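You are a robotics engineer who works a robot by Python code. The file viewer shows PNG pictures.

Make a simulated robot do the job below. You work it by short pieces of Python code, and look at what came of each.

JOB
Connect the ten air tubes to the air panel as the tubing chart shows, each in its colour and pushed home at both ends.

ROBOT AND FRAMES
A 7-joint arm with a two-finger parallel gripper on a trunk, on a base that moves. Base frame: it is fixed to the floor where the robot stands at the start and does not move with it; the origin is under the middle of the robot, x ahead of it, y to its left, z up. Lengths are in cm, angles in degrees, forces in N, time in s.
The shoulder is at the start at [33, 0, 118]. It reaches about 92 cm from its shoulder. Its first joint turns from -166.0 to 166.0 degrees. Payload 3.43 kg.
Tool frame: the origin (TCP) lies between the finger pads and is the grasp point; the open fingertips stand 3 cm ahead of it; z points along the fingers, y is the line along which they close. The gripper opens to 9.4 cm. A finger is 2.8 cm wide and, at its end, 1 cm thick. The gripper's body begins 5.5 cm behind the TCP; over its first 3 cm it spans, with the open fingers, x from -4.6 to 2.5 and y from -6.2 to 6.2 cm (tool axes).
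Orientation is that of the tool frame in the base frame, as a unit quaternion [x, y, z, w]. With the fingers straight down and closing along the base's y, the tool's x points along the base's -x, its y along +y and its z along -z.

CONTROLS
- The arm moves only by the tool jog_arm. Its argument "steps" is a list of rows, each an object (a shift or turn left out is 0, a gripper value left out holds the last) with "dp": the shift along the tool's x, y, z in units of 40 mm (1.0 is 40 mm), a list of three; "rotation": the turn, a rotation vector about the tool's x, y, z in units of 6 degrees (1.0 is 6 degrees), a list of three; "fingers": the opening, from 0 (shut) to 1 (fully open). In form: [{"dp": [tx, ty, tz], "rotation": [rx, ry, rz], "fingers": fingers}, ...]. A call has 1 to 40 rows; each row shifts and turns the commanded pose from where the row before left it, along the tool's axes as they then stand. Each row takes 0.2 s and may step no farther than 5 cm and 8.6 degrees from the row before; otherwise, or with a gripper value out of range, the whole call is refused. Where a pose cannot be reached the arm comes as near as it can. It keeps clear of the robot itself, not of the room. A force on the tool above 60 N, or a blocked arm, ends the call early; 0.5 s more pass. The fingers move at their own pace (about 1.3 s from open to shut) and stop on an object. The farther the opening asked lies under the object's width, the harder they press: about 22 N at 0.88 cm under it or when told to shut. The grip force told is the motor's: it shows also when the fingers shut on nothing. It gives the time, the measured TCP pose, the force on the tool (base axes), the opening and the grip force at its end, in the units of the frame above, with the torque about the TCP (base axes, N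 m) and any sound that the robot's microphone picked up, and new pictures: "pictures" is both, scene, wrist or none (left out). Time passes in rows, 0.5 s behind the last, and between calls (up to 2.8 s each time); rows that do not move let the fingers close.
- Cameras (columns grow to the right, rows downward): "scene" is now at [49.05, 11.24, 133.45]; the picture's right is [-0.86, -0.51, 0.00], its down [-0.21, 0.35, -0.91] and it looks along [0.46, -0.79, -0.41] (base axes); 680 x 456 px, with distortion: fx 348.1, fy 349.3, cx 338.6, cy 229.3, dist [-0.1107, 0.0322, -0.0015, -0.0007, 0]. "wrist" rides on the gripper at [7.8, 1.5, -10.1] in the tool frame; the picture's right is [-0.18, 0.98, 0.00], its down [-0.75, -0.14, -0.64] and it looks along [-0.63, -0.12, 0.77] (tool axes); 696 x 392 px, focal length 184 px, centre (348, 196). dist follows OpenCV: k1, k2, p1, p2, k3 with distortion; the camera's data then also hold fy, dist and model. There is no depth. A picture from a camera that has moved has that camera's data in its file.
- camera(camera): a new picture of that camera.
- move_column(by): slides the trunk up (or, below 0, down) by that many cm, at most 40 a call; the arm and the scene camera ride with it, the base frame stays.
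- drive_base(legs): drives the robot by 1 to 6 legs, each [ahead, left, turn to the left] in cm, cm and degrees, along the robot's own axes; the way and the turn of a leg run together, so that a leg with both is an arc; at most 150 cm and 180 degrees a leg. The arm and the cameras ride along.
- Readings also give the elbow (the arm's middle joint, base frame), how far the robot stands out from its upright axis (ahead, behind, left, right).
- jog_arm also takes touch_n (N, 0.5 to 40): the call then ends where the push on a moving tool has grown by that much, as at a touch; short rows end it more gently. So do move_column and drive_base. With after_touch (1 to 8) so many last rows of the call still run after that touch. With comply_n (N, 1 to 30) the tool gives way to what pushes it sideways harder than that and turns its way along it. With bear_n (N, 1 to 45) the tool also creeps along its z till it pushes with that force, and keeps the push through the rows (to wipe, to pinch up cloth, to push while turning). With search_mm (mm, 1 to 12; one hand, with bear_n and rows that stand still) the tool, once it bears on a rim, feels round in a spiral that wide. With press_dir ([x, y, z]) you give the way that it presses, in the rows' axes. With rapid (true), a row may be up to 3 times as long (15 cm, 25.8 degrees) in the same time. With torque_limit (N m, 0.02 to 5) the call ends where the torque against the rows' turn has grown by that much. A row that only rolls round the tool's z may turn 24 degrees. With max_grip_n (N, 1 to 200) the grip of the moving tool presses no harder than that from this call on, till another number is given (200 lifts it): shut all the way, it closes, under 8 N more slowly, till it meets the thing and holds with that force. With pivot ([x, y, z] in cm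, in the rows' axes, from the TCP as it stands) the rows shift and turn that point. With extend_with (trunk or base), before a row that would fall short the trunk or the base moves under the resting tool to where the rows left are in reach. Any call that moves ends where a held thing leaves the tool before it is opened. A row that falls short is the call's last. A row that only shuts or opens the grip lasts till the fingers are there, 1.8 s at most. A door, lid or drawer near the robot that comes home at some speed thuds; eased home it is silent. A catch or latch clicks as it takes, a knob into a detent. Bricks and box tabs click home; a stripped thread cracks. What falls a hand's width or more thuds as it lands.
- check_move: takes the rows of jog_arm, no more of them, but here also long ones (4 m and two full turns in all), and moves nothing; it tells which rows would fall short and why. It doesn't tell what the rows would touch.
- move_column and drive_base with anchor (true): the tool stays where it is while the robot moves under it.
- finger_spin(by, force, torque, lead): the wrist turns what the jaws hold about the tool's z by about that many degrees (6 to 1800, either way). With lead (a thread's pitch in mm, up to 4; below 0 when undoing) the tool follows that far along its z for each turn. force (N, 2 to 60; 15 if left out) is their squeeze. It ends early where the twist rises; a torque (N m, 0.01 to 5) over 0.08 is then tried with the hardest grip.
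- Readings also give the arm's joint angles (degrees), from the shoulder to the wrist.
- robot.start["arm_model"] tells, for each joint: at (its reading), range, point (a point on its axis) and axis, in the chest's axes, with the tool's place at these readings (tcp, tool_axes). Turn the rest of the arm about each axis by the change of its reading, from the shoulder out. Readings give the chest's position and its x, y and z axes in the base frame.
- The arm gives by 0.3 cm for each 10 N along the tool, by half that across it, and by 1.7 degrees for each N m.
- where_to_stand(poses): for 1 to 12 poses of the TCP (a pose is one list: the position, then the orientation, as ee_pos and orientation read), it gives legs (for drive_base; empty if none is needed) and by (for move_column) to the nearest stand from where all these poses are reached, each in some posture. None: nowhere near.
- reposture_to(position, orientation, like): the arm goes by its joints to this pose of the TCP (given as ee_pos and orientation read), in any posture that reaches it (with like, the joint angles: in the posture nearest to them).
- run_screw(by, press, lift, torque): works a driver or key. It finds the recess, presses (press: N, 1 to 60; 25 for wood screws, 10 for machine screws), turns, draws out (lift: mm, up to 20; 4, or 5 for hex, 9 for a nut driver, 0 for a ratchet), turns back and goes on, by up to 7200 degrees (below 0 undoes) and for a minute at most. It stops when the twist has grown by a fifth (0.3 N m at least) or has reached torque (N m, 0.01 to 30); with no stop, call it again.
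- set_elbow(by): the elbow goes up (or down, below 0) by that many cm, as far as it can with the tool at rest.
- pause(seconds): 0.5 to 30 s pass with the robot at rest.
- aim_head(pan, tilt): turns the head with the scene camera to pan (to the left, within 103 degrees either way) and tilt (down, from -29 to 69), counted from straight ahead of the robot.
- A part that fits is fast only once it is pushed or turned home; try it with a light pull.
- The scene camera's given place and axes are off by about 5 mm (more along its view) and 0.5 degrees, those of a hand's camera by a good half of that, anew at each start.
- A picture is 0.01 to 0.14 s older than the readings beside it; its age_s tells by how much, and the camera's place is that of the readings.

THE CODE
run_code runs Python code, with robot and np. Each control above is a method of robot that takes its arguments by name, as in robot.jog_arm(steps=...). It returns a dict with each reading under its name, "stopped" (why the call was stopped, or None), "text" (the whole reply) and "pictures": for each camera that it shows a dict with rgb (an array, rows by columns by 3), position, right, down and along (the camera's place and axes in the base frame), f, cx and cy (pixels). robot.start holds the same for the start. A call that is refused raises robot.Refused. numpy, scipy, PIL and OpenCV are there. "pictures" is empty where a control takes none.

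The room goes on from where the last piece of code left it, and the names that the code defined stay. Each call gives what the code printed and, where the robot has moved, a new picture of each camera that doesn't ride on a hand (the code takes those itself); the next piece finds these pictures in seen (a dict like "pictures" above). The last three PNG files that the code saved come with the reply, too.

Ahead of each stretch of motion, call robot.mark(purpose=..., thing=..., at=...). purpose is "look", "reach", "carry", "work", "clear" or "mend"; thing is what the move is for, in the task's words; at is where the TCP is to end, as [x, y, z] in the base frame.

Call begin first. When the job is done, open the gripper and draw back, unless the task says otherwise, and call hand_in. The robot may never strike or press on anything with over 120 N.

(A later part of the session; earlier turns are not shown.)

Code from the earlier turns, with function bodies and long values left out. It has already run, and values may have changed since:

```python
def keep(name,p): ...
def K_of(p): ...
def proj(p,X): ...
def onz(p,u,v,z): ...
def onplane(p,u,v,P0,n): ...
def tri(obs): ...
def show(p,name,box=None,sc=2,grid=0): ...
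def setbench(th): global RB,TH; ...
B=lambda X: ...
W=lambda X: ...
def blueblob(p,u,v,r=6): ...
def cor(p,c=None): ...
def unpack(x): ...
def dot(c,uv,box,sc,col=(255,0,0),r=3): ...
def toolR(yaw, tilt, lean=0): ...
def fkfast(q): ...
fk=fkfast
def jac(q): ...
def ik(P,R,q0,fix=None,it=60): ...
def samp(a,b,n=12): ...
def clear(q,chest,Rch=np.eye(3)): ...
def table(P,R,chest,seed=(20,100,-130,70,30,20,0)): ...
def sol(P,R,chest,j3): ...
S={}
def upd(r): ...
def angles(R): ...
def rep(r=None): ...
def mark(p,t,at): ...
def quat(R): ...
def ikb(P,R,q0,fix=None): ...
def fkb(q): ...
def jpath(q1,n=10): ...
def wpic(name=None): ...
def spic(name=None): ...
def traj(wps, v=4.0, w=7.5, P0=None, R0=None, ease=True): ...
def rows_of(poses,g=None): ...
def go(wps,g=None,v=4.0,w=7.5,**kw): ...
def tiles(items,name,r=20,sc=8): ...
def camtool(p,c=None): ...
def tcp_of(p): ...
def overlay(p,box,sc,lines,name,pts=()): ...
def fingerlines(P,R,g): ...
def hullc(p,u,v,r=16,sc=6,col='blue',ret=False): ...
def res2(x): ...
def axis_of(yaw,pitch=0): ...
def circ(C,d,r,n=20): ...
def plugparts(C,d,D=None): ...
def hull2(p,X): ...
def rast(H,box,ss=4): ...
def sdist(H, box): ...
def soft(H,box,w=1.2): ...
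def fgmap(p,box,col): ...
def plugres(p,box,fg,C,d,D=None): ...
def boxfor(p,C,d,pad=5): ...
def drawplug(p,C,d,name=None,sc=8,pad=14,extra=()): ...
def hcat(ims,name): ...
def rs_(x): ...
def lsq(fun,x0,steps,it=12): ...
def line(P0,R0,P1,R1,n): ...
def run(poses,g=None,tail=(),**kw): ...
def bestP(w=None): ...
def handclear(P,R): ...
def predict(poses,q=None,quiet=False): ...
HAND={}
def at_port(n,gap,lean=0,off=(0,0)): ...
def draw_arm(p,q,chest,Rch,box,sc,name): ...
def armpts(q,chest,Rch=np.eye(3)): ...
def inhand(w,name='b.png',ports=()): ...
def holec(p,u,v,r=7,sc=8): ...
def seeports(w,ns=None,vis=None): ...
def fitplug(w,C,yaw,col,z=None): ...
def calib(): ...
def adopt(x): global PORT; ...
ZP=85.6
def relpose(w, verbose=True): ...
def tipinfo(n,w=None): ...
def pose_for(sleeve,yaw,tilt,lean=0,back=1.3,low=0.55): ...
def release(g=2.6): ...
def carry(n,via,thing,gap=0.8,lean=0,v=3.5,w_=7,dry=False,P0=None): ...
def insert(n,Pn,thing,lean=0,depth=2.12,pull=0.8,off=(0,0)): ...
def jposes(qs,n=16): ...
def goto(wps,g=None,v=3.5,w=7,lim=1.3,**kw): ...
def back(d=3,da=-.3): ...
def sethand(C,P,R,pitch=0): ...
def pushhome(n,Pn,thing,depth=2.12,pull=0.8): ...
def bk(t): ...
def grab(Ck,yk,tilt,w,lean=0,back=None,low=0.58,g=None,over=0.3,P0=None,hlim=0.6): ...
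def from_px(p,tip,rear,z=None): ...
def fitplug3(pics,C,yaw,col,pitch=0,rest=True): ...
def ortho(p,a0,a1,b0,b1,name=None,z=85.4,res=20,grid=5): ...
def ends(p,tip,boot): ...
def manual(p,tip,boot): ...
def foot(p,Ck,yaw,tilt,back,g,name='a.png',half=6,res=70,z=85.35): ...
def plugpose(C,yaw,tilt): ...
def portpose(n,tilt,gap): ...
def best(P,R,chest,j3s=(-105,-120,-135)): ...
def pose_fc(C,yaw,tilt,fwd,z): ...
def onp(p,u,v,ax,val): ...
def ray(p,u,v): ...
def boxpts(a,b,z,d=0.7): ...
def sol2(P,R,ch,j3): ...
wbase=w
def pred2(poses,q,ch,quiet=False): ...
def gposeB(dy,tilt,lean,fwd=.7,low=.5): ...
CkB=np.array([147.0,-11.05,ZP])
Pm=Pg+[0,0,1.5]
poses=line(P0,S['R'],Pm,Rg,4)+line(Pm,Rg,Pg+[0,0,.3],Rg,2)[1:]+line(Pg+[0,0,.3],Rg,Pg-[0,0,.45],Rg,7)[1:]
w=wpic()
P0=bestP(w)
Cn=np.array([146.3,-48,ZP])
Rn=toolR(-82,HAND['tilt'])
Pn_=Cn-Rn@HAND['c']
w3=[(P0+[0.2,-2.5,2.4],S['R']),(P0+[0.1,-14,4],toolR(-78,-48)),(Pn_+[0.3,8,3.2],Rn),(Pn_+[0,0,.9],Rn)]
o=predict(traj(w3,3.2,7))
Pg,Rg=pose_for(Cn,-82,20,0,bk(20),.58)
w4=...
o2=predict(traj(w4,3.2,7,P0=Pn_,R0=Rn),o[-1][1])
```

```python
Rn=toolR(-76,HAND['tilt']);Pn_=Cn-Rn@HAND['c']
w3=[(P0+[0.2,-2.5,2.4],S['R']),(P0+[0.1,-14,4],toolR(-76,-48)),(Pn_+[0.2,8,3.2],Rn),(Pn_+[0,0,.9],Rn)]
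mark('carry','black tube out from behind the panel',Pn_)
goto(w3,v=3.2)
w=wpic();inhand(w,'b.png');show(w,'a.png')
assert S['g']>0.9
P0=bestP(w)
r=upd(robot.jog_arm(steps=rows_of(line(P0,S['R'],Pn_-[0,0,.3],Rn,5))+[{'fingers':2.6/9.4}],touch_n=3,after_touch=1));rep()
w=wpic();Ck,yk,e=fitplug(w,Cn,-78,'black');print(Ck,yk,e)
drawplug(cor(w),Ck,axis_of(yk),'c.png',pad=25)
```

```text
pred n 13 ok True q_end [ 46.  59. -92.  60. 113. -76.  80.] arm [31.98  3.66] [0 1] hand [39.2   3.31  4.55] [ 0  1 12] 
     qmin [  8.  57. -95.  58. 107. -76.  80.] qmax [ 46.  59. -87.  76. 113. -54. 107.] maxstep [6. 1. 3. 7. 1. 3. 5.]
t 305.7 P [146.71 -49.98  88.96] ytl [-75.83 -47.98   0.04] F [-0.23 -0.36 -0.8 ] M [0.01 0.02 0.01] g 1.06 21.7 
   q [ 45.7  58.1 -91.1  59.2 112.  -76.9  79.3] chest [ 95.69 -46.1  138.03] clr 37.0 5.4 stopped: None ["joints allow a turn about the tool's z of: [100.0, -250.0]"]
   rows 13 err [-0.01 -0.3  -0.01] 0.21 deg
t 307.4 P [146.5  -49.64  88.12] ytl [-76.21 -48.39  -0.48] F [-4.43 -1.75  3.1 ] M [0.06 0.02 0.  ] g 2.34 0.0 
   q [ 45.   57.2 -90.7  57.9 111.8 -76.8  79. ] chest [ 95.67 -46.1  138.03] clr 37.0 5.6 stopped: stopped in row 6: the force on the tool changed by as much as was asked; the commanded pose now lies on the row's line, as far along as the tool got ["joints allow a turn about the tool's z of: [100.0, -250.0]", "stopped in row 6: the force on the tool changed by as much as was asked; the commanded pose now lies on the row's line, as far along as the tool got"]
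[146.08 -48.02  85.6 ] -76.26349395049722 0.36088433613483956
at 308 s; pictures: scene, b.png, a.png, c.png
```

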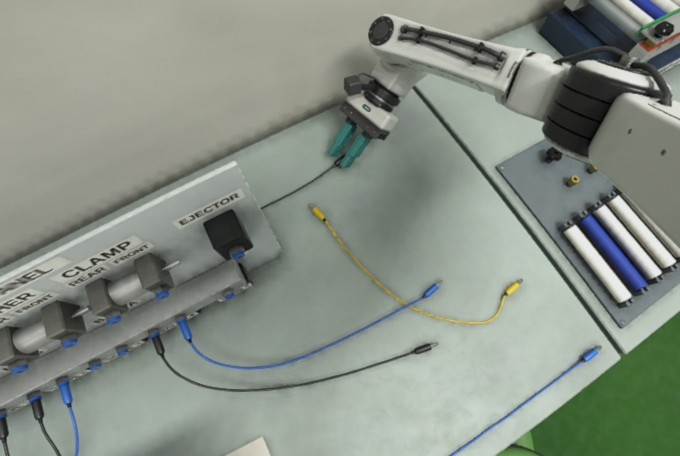

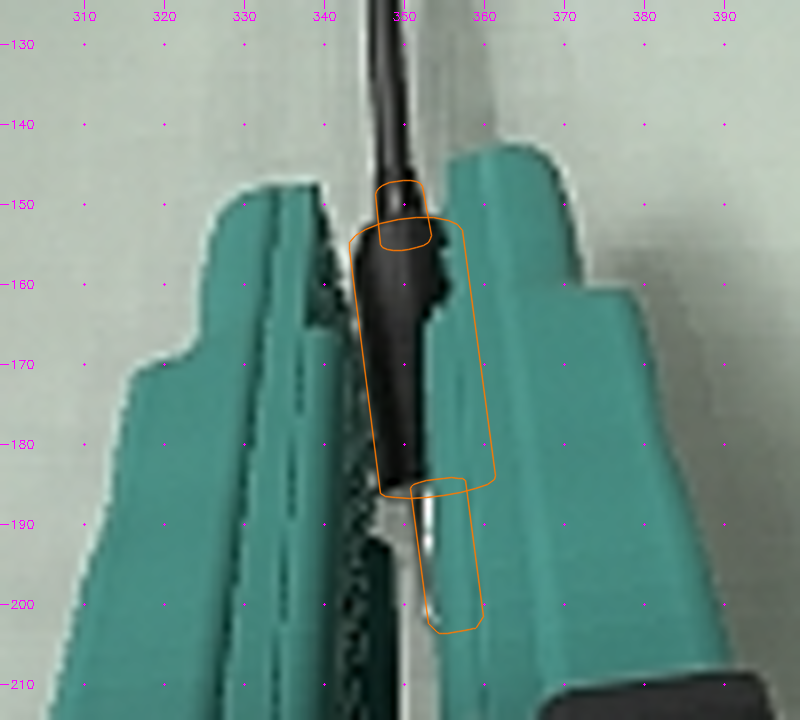

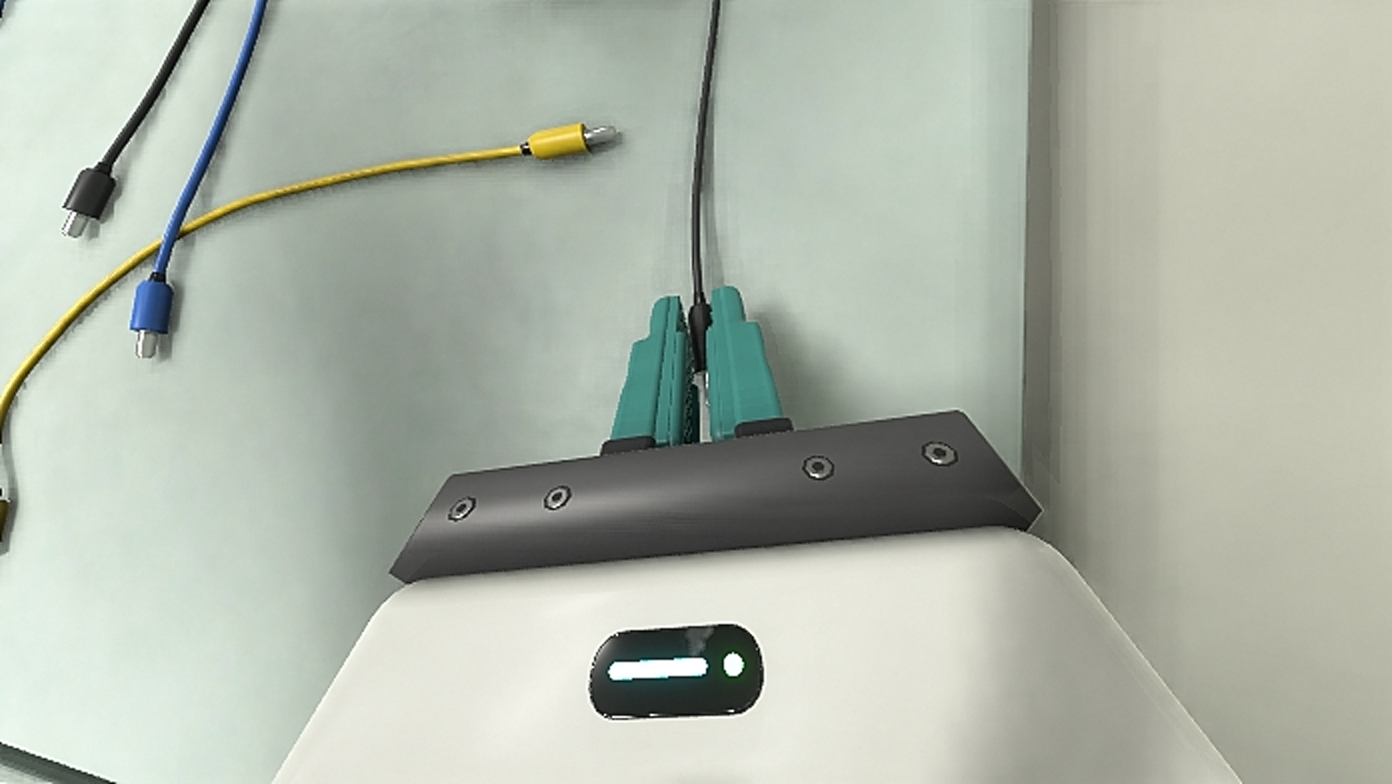

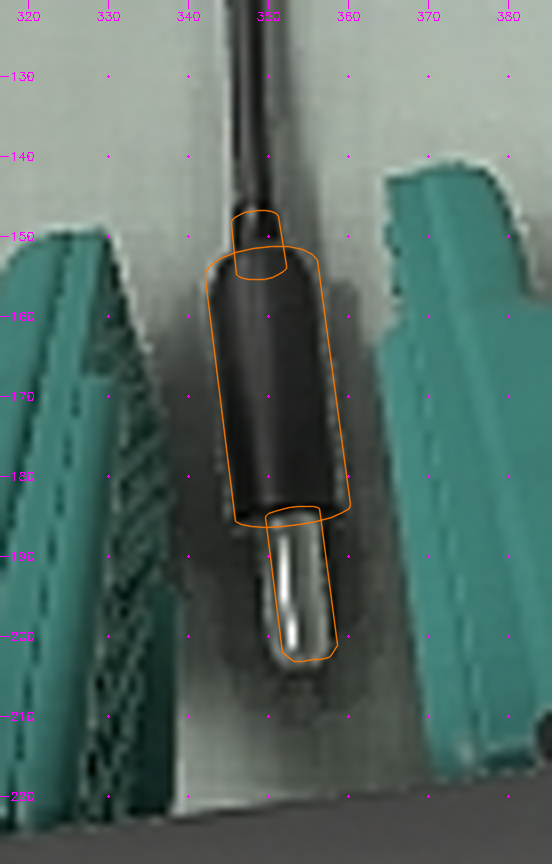

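```python
Pg,Rg=pose_for(Ck,yk,20,0,bk(20),.58)
w4=[(Ck+[0,0,2.2]-toolR(yk,-42)@[0,0,3],toolR(yk,-42)),(Ck+[0,0,3.2]-toolR(yk,-8)@[0,0,3],toolR(yk,-8)),(Pg+[0,0,2.6],Rg)]
mark('reach','black tube for VALVE 3 B',Pg)
goto(w4,g=2.7,v=3.2,w=7.5)
w=wpic();Ck,yk,e=fitplug(w,Ck,yk,'black');print(Ck,yk,e)
drawplug(cor(w),Ck,axis_of(yk),'b.png',pad=25);show(w,'a.png')
```

```text
pred n 11 ok True q_end [  35.   75. -124.   98.   58.  -78.  153.] arm [37.03  5.36] [ 2 10] hand [45.34  6.22  5.61] [10  0  0] 
     qmin [  35.   59. -124.   67.   58.  -78.   85.] qmax [ 52.  76. -94.  99. 109. -63. 153.] maxstep [4. 3. 4. 9. 7. 4. 8.]
t 310.2 P [146.   -46.87  91.02] ytl [-76.15  19.96   0.4 ] F [0.8  0.58 0.2 ] M [ 0.01 -0.02  0.06] g 2.68 0.0 
   q [  36.    73.6 -121.7   97.8   55.8  -79.5  151.2] chest [ 95.68 -46.11 137.99] clr 37.0 5.3 stopped: None ["joints allow a turn about the tool's z of: [70.0, -330.0]"]
   rows 11 err [0.19 0.01 0.1 ] 0.41 deg
[145.98 -48.01  85.6 ] -80.17840962639521 0.20591142694033984
at 310 s; pictures: scene, b.png, a.png
```

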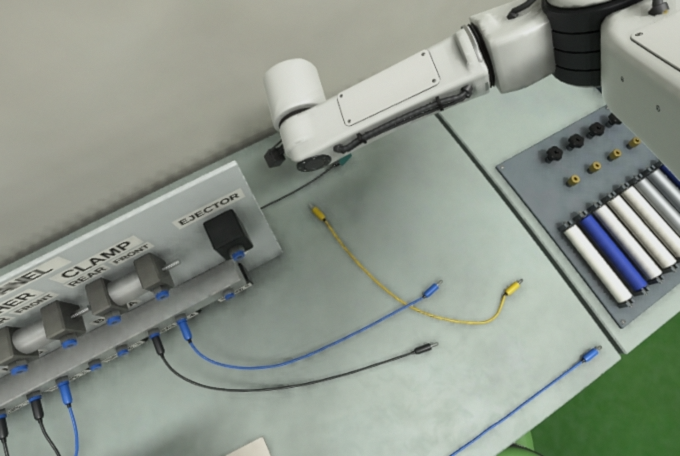

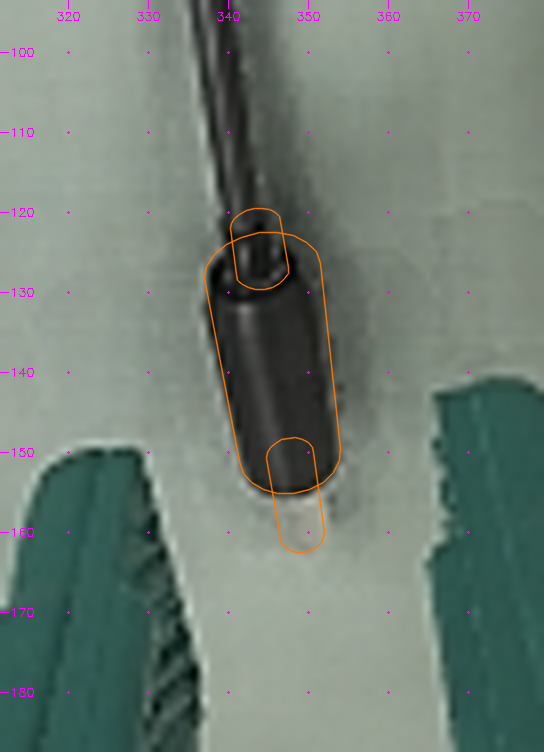

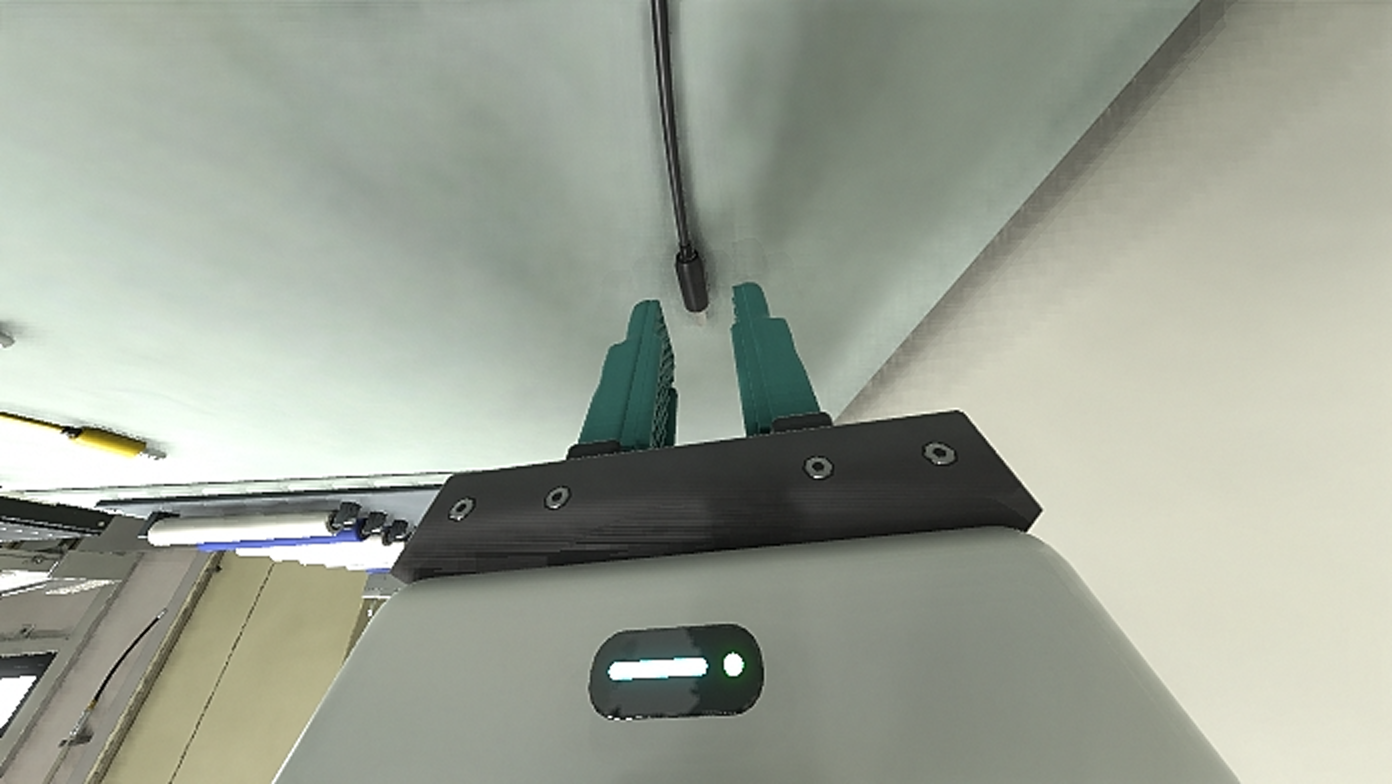

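```python
w,P0=grab(Ck,yk,20,w)
t=HAND['tilt']
w5=[(P0+[0,-.3,5],S['R']),((146.5,-49,110),toolR(-78,t)),((146,-52,128),toolR(-66,t)),((142,-57,137),toolR(-35,t)),((133,-60,138),toolR(0,t))]
o=predict(traj(w5,3.8,7))
ch3=np.array([68,-24,138.]);D=ch3-S['chest'];D[2]=0
Pd=np.array(w5[-1][0])+D
via=[((109,-33,126),toolR(14,t)),((116,-21,111),toolR(20,t)),((122,-7.5,102),toolR(12,t)),((123.8,-1.2,98.2),toolR(2,t))]
o2=pred2(traj(via+[at_port('3B',.8)],3.5,7,P0=Pd,R0=w5[-1][1]),o[-1][1],ch3);print(Pd,[round(float(x[2][0]),1) for x in o2])
```

```text
pred n 11 ok True q_end [  34.   70. -122.   93.   56.  -78.  153.] arm [37.01  5.01] [ 0 10] hand [45.7   7.74  7.37] [ 0 10 10] 
     qmin [  34.   70. -122.   93.   56.  -80.  152.] qmax [  36.   73. -121.   97.   56.  -78.  154.] maxstep [0. 1. 0. 1. 0. 0. 1.]
t 313.5 P [145.72 -46.73  88.29] ytl [-80.3   19.89  -0.27] F [0.5  0.52 1.5 ] M [-0.02 -0.02 -0.02] g 1.02 21.7 
   q [  35.7   68.1 -119.6   92.6   53.8  -81.3  151.4] chest [ 95.68 -46.01 137.95] clr 36.9 4.9 stopped: None ['mean force: [0.0, -0.19, 1.22]', "joints allow a turn about the tool's z of: [60.0, -330.0]", 'a touch in row 9; it went on from row 12']
   grasp P [145.73 -46.82  88.29] aim [145.78 -46.86  88.32]
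   hand [-0.23  0.    2.95] tilt 19.9
  pred n 21 ok True q_end [ 81.  94. -55. 138. 102. -99.  58.] arm [36.91  4.91] [20  0] hand [44.73  8.14  9.88] [3 0 0] 
     qmin [  37.   70. -118.   96.   55. -103.   58.] qmax [ 81. 104. -55. 138. 102. -83. 152.] maxstep [4. 3. 4. 5. 4. 3. 8.]
  pred n 19 ok True q_end [ 17.  59. -96.  87.  40. -78.  77.] arm [0.92 5.11] [18 18] hand [ 1.71  2.96 15.05] [13 17 18] 
     qmin [ 17.  59. -99.  87.  40. -98.  50.] qmax [ 81.  92. -58. 142.  99. -78.  77.] maxstep [6. 3. 5. 7. 5. 2. 5.]
[105.32 -37.99 138.  ] [39.8, 36.8, 33.7, 30.7, 27.6, 24.5, 21.5, 18.7, 15.9, 13.5, 11.3, 9.7, 8.5, 6.7, 5.2, 3.9, 2.8, 1.5, 0.9]
at 314 s; pictures: scene, b.png
```

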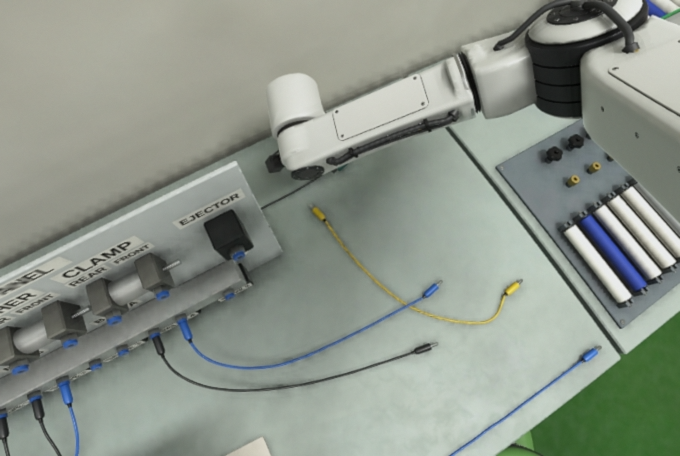

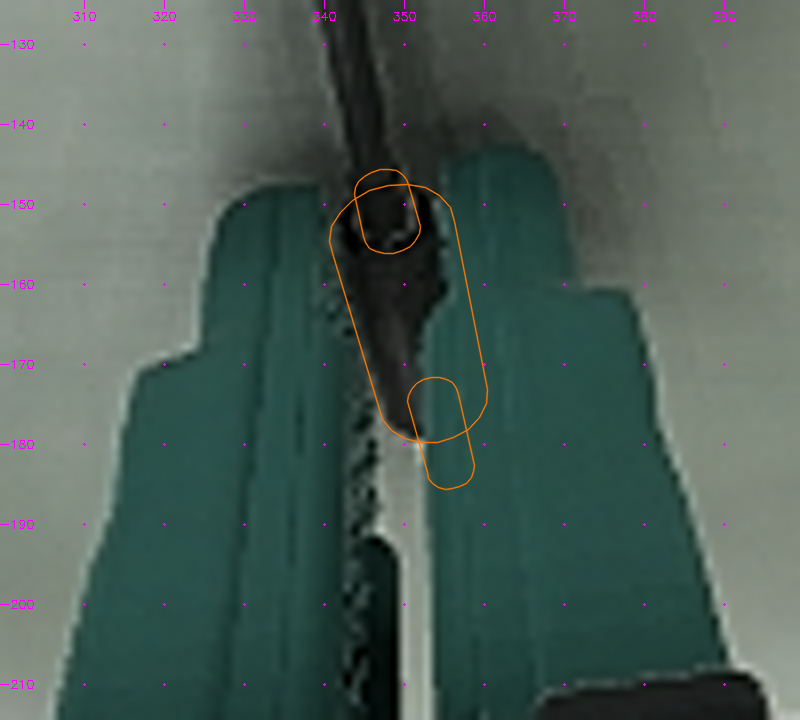

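```python
w5=[(P0+[0,-.3,5],S['R']),((146.5,-49,110),toolR(-78,t)),((146,-52,128),toolR(-66,t)),((143,-56.5,137),toolR(-35,t)),((136,-60,138),toolR(0,t))]
mark('carry','black tube to VALVE 3 B',at_port('3B',.8)[0])
goto(w5,v=3.8,w=7)
s=spic();show(s,'a.png',sc=1.5);w=wpic();inhand(w,'b.png')
```

```text
pred n 21 ok True q_end [ 78.  95. -58. 133.  99. -98.  56.] arm [36.91  4.91] [20  0] hand [44.73  8.14  9.88] [3 0 0] 
     qmin [  37.   70. -118.   96.   55. -103.   56.] qmax [ 78. 104. -58. 133.  99. -83. 152.] maxstep [3. 3. 4. 5. 4. 3. 8.]
t 318.2 P [135.97 -59.78 138.06] ytl [-0.25 19.94 -0.08] F [-0.37 -0.18  0.2 ] M [-0.03 -0.03  0.  ] g 1.02 21.8 
   q [ 78.8  97.3 -59.3 133.5  99.9 -95.8  56.7] chest [ 95.51 -46.   138.07] clr 37.0 24.4 stopped: None ["joints allow a turn about the tool's z of: [120.0, -230.0]"]
   rows 21 err [-0.03  0.22  0.06] 0.27 deg
at 319 s; pictures: scene, a.png, b.png
```

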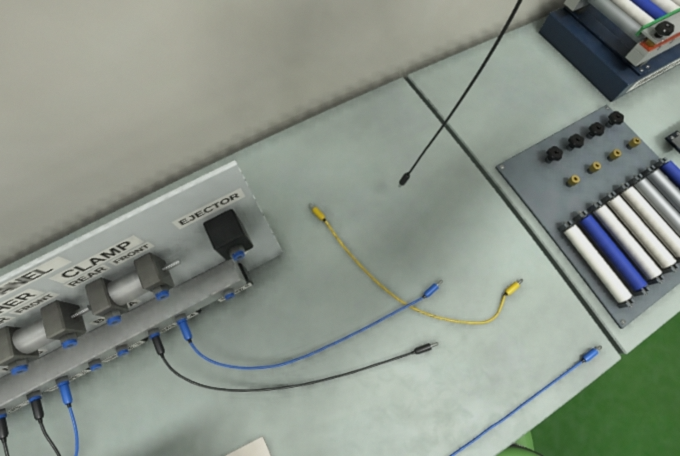

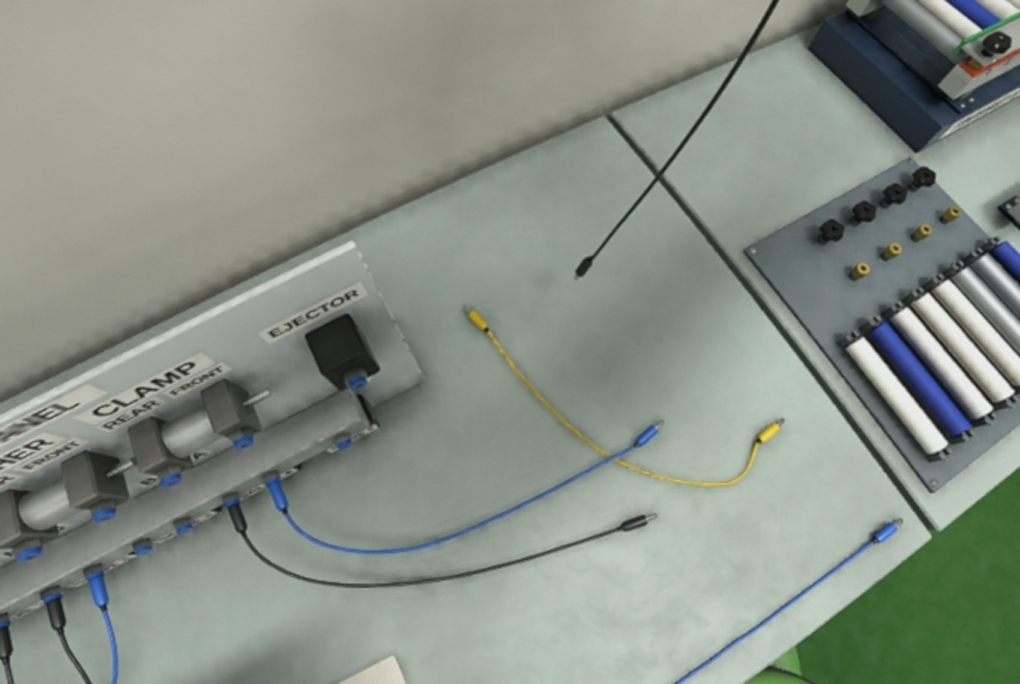

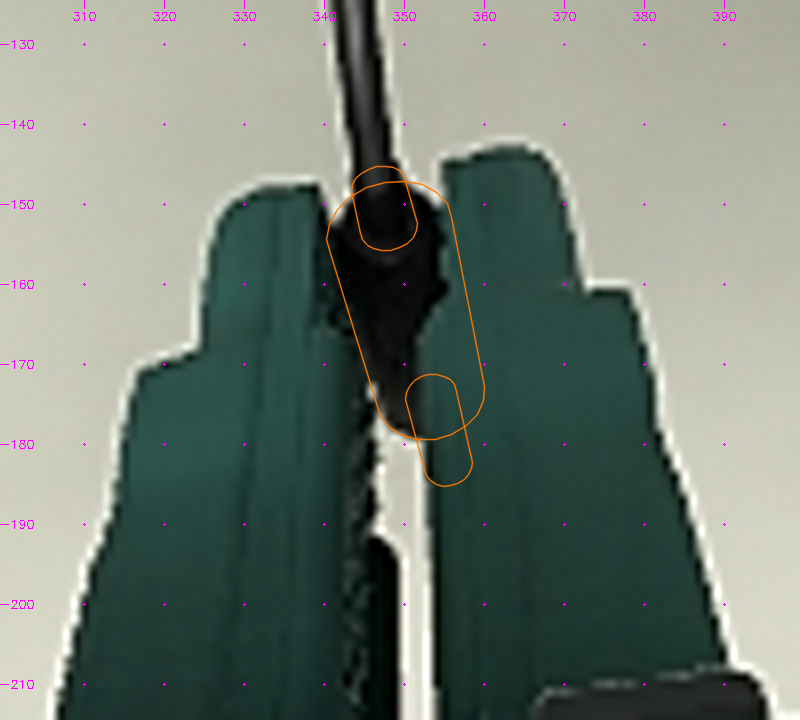

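```python
ch3=np.array([66,-24,138.]);D=ch3-S['chest'];D[2]=0;leg=S['Rch'].T@D;print(leg)
r=upd(robot.drive_base(legs=[[float(leg[0]),float(leg[1]),0]]));rep()
s=spic();show(s,'a.png',sc=2,grid=20);w=wpic();show(w,'b.png')
```

```text
[-29.84  21.56  -0.01]
t 324.6 P [106.9  -37.56 138.07] ytl [-0.02 20.03 -0.11] F [-0.11 -0.43 -0.3 ] M [-0.01 -0.01  0.01] g 1.02 22.3 
   q [ 78.8  97.2 -59.3 133.5  99.8 -95.8  56.6] chest [ 66.43 -23.97 137.93] clr 41.1 42.4 stopped: None []
at 325 s; pictures: scene, a.png, b.png
```

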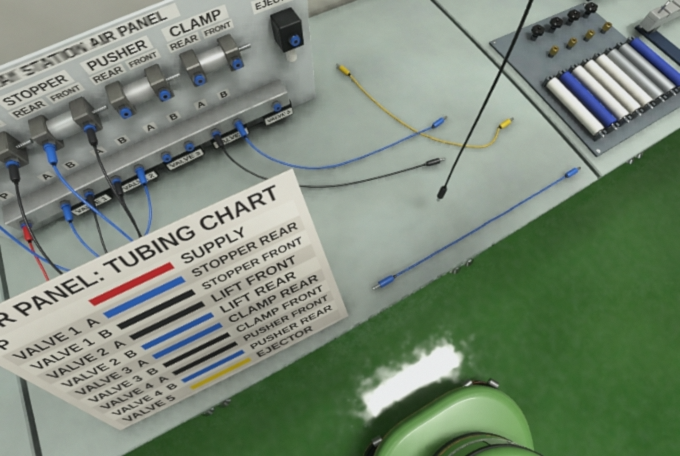

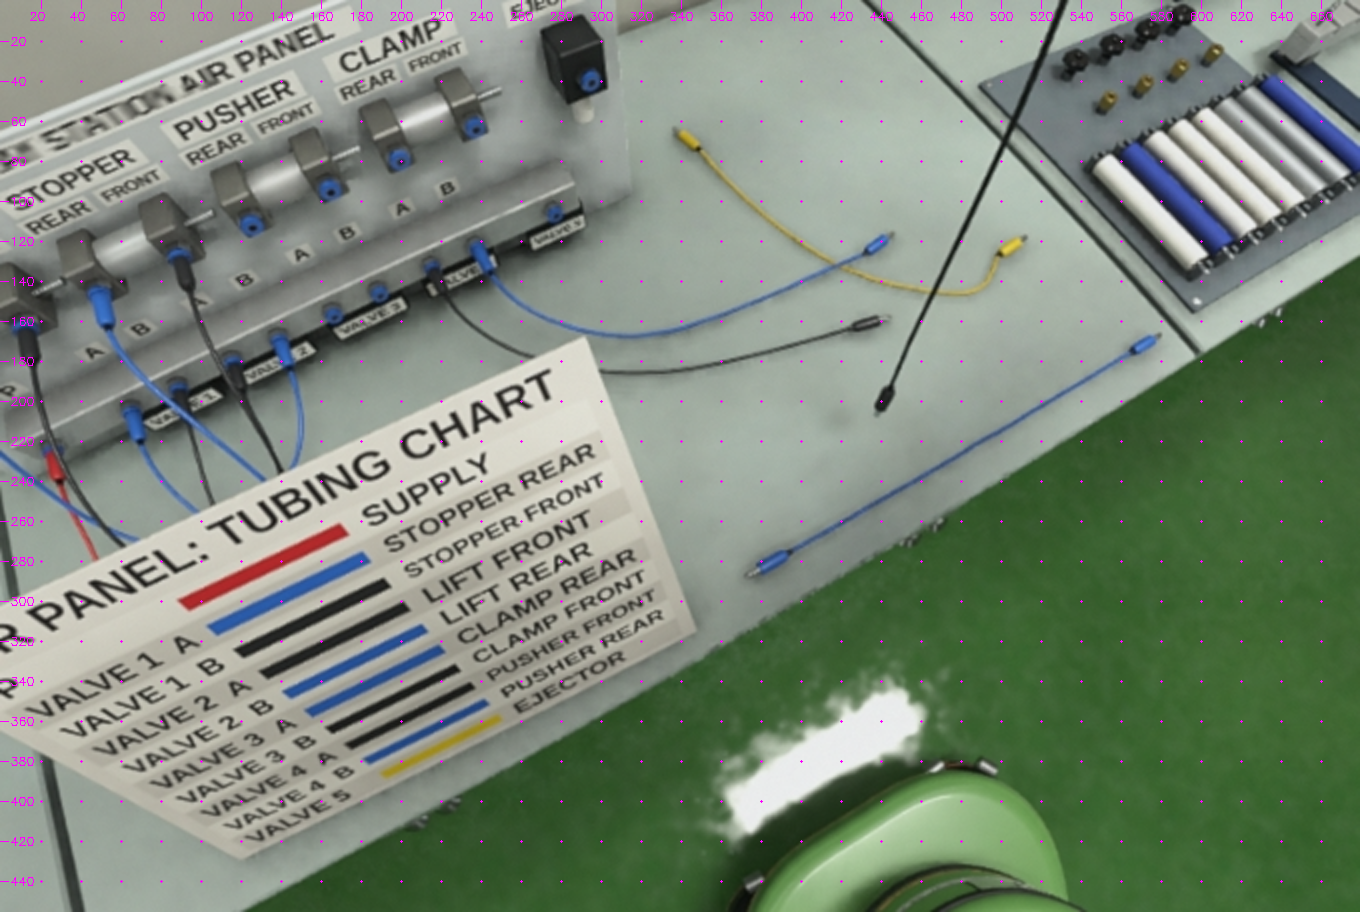

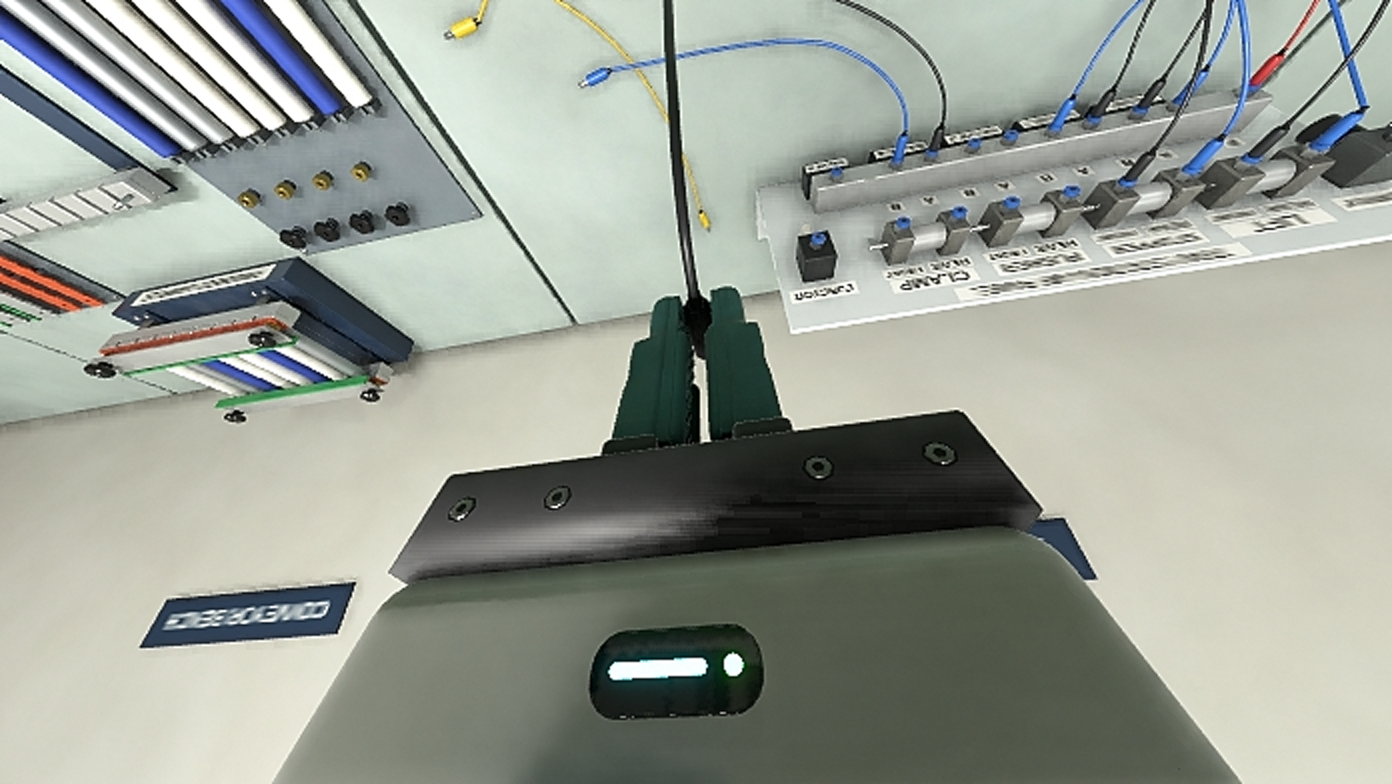

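```python
cs=cor(s);o_,d_=ray(cs,439,206);o_=B(o_);d_=B(d_);print('hanging tip',o_+d_*(-37.6-o_[1])/d_[1])
via=[((109.6,-37.5,131.5),toolR(4,t)),((114,-31,121),toolR(14,t)),((120,-20,109),toolR(22,t)),((123.2,-8,101.5),toolR(12,t)),((124,-1.2,98.2),toolR(2,t))]
q=S['q'].copy()
for j3 in (-59,-70,-80,-90,-100):
    q,ok=ikb(S['P'],S['R'],q,(2,j3))
    o=predict(traj(via+[at_port('3B',.7)],3.5,7),q,quiet=True)
    print(j3,ok,q.round(),(fk(q)[2][3]+S['chest']).round(1),'end',o[-1][1].round(),min(x[2][0] for x in o).round(1),min(x[3][0] for x in o).round(1),min(x[3][1] for x in o).round(1))
```

```text
hanging tip [ 98.46 -37.6   85.56]
-59 True [ 78.  97. -59. 133. 100. -96.  57.] [ 77.  -59.2 144.3] end [ 15.  61. -97.  84.  42. -76.  77.] 0.8 3.6 2.8
-70 True [ 88. 120. -70. 133. 109. -70.  51.] [ 70.9 -55.5 157.4] end [  13.   75. -113.   85.   53.  -64.   87.] 2.7 3.6 2.8
-80 False [ 94. 124. -80. 131. 130. -44.  36.] [ 68.  -54.5 159.3] end [  12.   77. -116.   86.   56.  -61.   90.] 2.8 3.6 2.8
-90 False [ 90. 124. -90. 127. 162. -34.  11.] [ 70.1 -54.7 158.7] end [  12.   77. -116.   86.   56.  -61.   90.] 2.8 3.6 2.8
-100 False [  82.  124. -100.  129.  164.  -24.   -5.] [ 74.6 -54.2 158.2] end [  12.   77. -116.   86.   56.  -61.   90.] 2.8 3.6 2.8
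at 325 s; pictures: none, as the robot has not moved
```

```python
mark('carry','black tube to VALVE 3 B',at_port('3B',.7)[0])
upd(robot.set_elbow(by=12.5));rep()
via=[((111,-37.5,131.5),toolR(4,t)),((115,-31,121),toolR(14,t)),((120.5,-20,109),toolR(22,t)),((123.3,-8,101.5),toolR(12,t))]
goto(via)
s=spic();ortho(s,85,145,-75,5,'c.png',res=14)
o=carry('3B',[((124,-1.2,98.2),toolR(2,t))],'',gap=.7,dry=True)
```

```text
t 326.7 P [106.95 -37.6  138.04] ytl [ 0.1  20.04 -0.13] F [0.07 1.14 0.5 ] M [ 0.   -0.06  0.03] g 1.02 22.0 
   q [ 87.8 117.7 -69.3 133.1 108.  -72.1  51.5] chest [ 66.48 -24.   137.9 ] clr 41.0 42.3 stopped: None []
  pred n 16 ok True q_end [  27.   81. -113.  101.   56.  -63.   74.] arm [5.23 7.61] [15 15] hand [ 3.8   3.92 20.86] [13 15 15] 
     qmin [  27.   81. -113.  101.   56.  -71.   50.] qmax [ 86. 117. -73. 133. 105. -59.  74.] maxstep [5. 3. 6. 4. 5. 2. 5.]
t 331.5 P [123.4   -8.11 101.22] ytl [12.06 19.92  0.32] F [ 0.39  0.08 -0.2 ] M [-0.01 -0.02 -0.01] g 1.02 22.2 
   q [  28.8   76.  -108.1  101.    53.1  -67.5   70.3] chest [ 66.62 -24.07 137.99] clr 5.3 7.5 stopped: None ["joints allow a turn about the tool's z of: [150.0, -270.0]"]
   rows 16 err [ 0.1  -0.11 -0.28] 0.33 deg
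  pred n 4 ok True q_end [  14.   70. -107.   85.   49.  -69.   84.] arm [2.49 5.  ] [3 3] hand [ 5.32  2.82 15.05] [3 2 3] 
     qmin [  14.   70. -107.   85.   49.  -70.   73.] qmax [  26.   75. -107.   99.   53.  -69.   84.] maxstep [6. 3. 1. 6. 2. 2. 5.]
  pred n 1 ok True q_end [  12.   70. -106.   80.   51.  -67.   80.] arm [4.05 2.82] [0 0] hand [ 7.44  1.16 15.05] [0 0 0] 
     qmin [  12.   70. -106.   80.   51.  -67.   80.] qmax [  12.   70. -106.   80.   51.  -67.   80.] maxstep
at 332 s; pictures: scene, c.png
```

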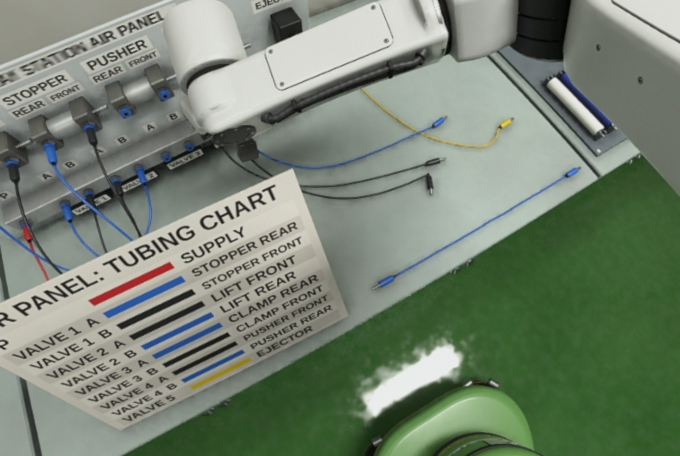

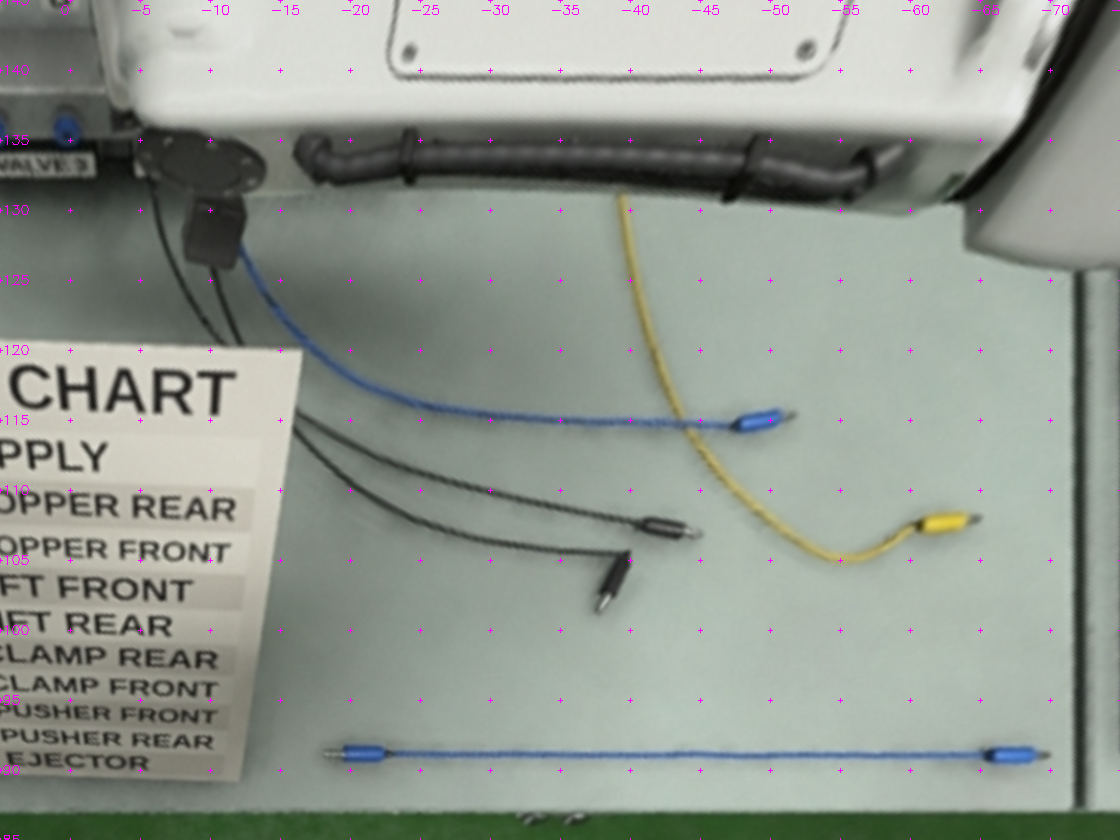

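```python
Pn,w=carry('3B',[((124,-1.2,98.2),toolR(2,t))],'black tube to VALVE 3 B',gap=.7)
s=spic();ortho(s,85,135,-65,5,'c.png',res=14)
```

```text
pred n 4 ok True q_end [  14.   70. -107.   85.   49.  -69.   84.] arm [2.49 5.  ] [3 3] hand [ 5.32  2.82 15.05] [3 2 3] 
     qmin [  14.   70. -107.   85.   49.  -70.   73.] qmax [  26.   75. -107.   99.   53.  -69.   84.] maxstep [6. 3. 1. 6. 2. 2. 5.]
  pred n 1 ok True q_end [  12.   70. -106.   80.   51.  -67.   80.] arm [4.05 2.82] [0 0] hand [ 7.44  1.16 15.05] [0 0 0] 
     qmin [  12.   70. -106.   80.   51.  -67.   80.] qmax [  12.   70. -106.   80.   51.  -67.   80.] maxstep 
t 332.7 P [124.16  -0.67  95.89] ytl [ 0.14 20.2  -0.47] F [ 0.48 -0.82  0.9 ] M [0.03 0.02 0.03] g 1.02 22.0 
   q [  13.9   69.8 -107.4   85.5   49.1  -69.2   84.1] chest [ 66.5  -24.05 138.03] clr 2.3 5.3 stopped: None ["joints allow a turn about the tool's z of: [120.0, -270.0]"]
   rows 4 err [-0.15  0.02  0.19] 0.59 deg
   relpose ['EJECT', '3A', '5'] [-0.04  0.09 -0.05 -0.05  0.02  0.06] rms 0.07
   tip-port cam [-0.81  0.02  0.08] read [-0.84  0.02  0.18] w107
at 333 s; pictures: scene, a.png, b.png, c.png
```

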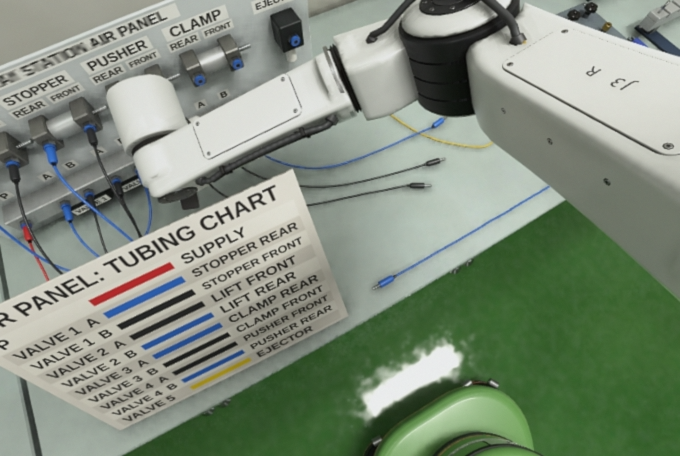

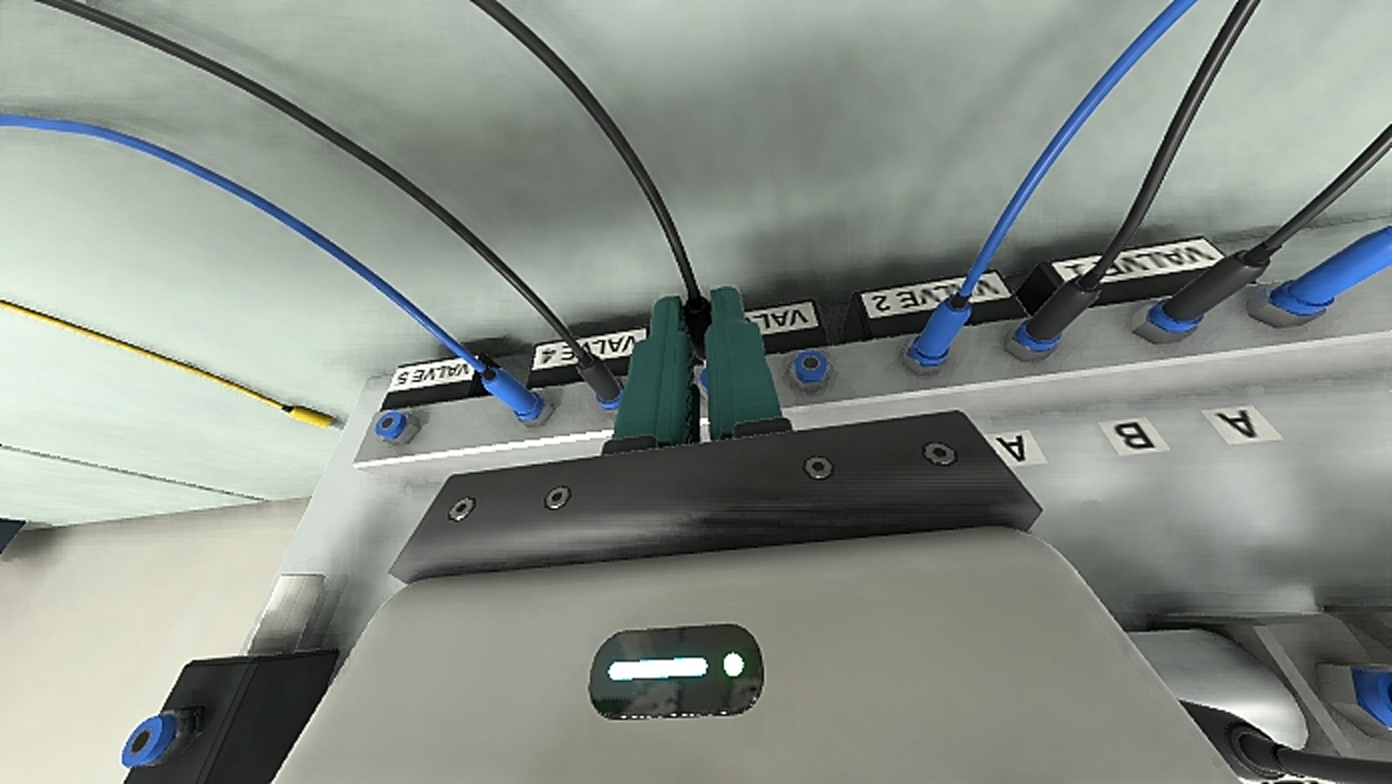

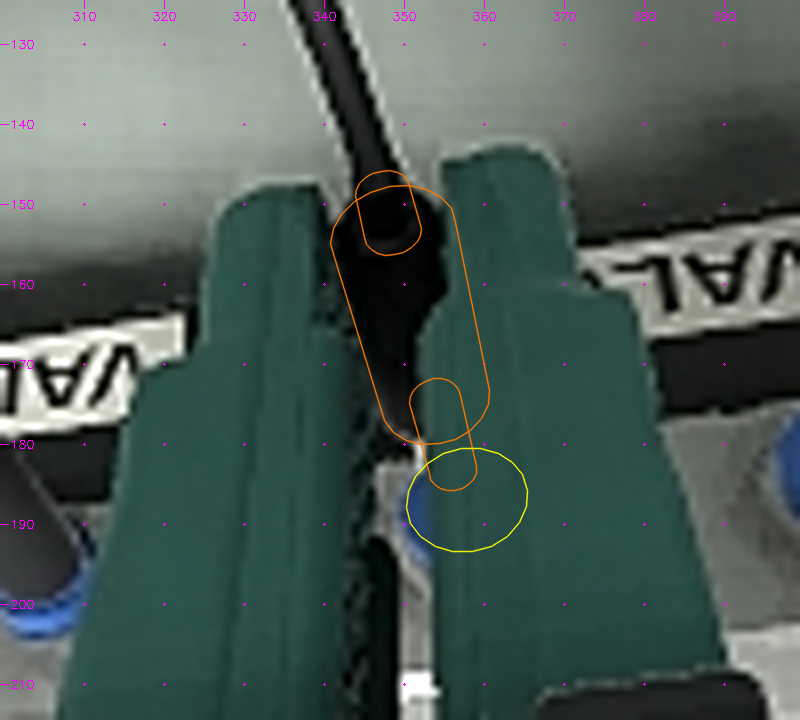

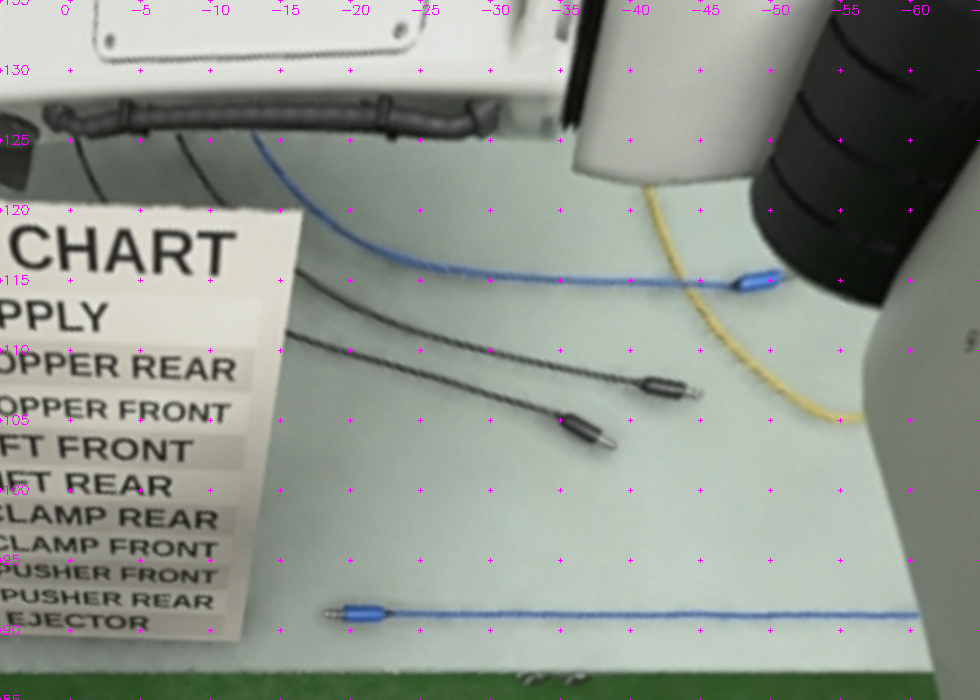

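```python
Pn,w,ok=insert('3B',Pn,'black tube into VALVE 3 B',depth=2.12,pull=0.92)
show(w,'a.png')
CkC,ykC,e=fitplug(wbase,(91.2,-20.6,ZP),90,'blue');print(CkC,ykC,e)
for name,C_,y_ in (('left',CkC,ykC),('right',np.array([91.1,-67.1,ZP]),-90)):
    Pg,Rg=pose_for(C_,y_,20,0,bk(20),.58)
    if name=='left': wps=[back(2.6,-.2),((122.5,-10,103),toolR(14,20)),((117,-24,104),toolR(42,20)),((102,-28,100),toolR(74,20)),(Pg+[0,0,3.4],Rg)]
    else: wps=[back(2.6,-.2),((122.5,-10,103),toolR(-5,20)),((117,-30,104),toolR(-25,20)),((102,-55,100),toolR(-65,20)),(Pg+[0,0,3.4],Rg)]
    o=predict(traj(wps,3.8,7));o=predict([0,(Pg,Rg)],o[-1][1])
```

```text
t 336.4 P [126.49  -0.58  95.89] ytl [-0.15 19.75  0.47] F [ 6.88  2.78 -6.7 ] M [ 0.05 -0.06  0.1 ] g 1.02 21.9 
   q [  12.1   70.2 -106.2   80.1   51.8  -66.6   80.7] chest [ 66.6  -23.99 137.89] clr 4.0 3.0 stopped: None ["joints allow a turn about the tool's z of: [130.0, -270.0]", 'heard: snap']
   rows 17 err [0.28 0.11 0.19]
   relpose ['3A', '5'] [ 0.05 -0.04 -0.01 -0.08 -0.01  0.06] rms 0.11
   tip-port cam [ 1.47 -0.    0.14] read [1.41 0.12 0.1 ] w109
   INSERT 3B ok depth 1.47 pull 6.9
[ 91.46 -20.9   85.6 ] 89.52591599226912 0.17164057033870253
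  pred n 18 ok True q_end [  72.   77. -145.  137.   39.  -48.   -8.] arm [4.74 4.1 ] [0 0] hand [ 3.33  1.23 11.07] [ 4  0 17] 
     qmin [  14.   72. -145.   85.   39.  -71.   -8.] qmax [  73.   90. -105.  138.   67.  -43.   82.] maxstep [ 6.  4.  4.  8.  6.  4. 10.]
  pred n 1 ok False q_end [  73.   72. -147.  132.   38.  -48.  -11.] arm [10.76 33.94] [0 0] hand [ 7.44 32.7   7.67] [0 0 0] 
     qmin [  73.   72. -147.  132.   38.  -48.  -11.] qmax [  73.   72. -147.  132.   38.  -48.  -11.] maxstep 
  pred n 23 ok True q_end [ 107.   70. -124.  109.   37.  -74.  111.] arm [4.75 4.11] [0 0] hand [ 2.68  1.24 11.07] [ 5  0 22] 
     qmin [  14.   70. -124.   85.   37.  -82.   82.] qmax [ 107.   77. -105.  124.   52.  -69.  111.] maxstep [5. 2. 1. 8. 1. 4. 3.]
  pred n 1 ok True q_end [ 106.   67. -126.  104.   35.  -71.  111.] arm [37.97 45.52] [0 0] hand [39.06 44.38  7.67] [0 0 0] 
     qmin [ 106.   67. -126.  104.   35.  -71.  111.] qmax [ 106.   67. -126.  104.   35.  -71.  111.] maxstep
at 336 s; pictures: scene, b.png, a.png
```

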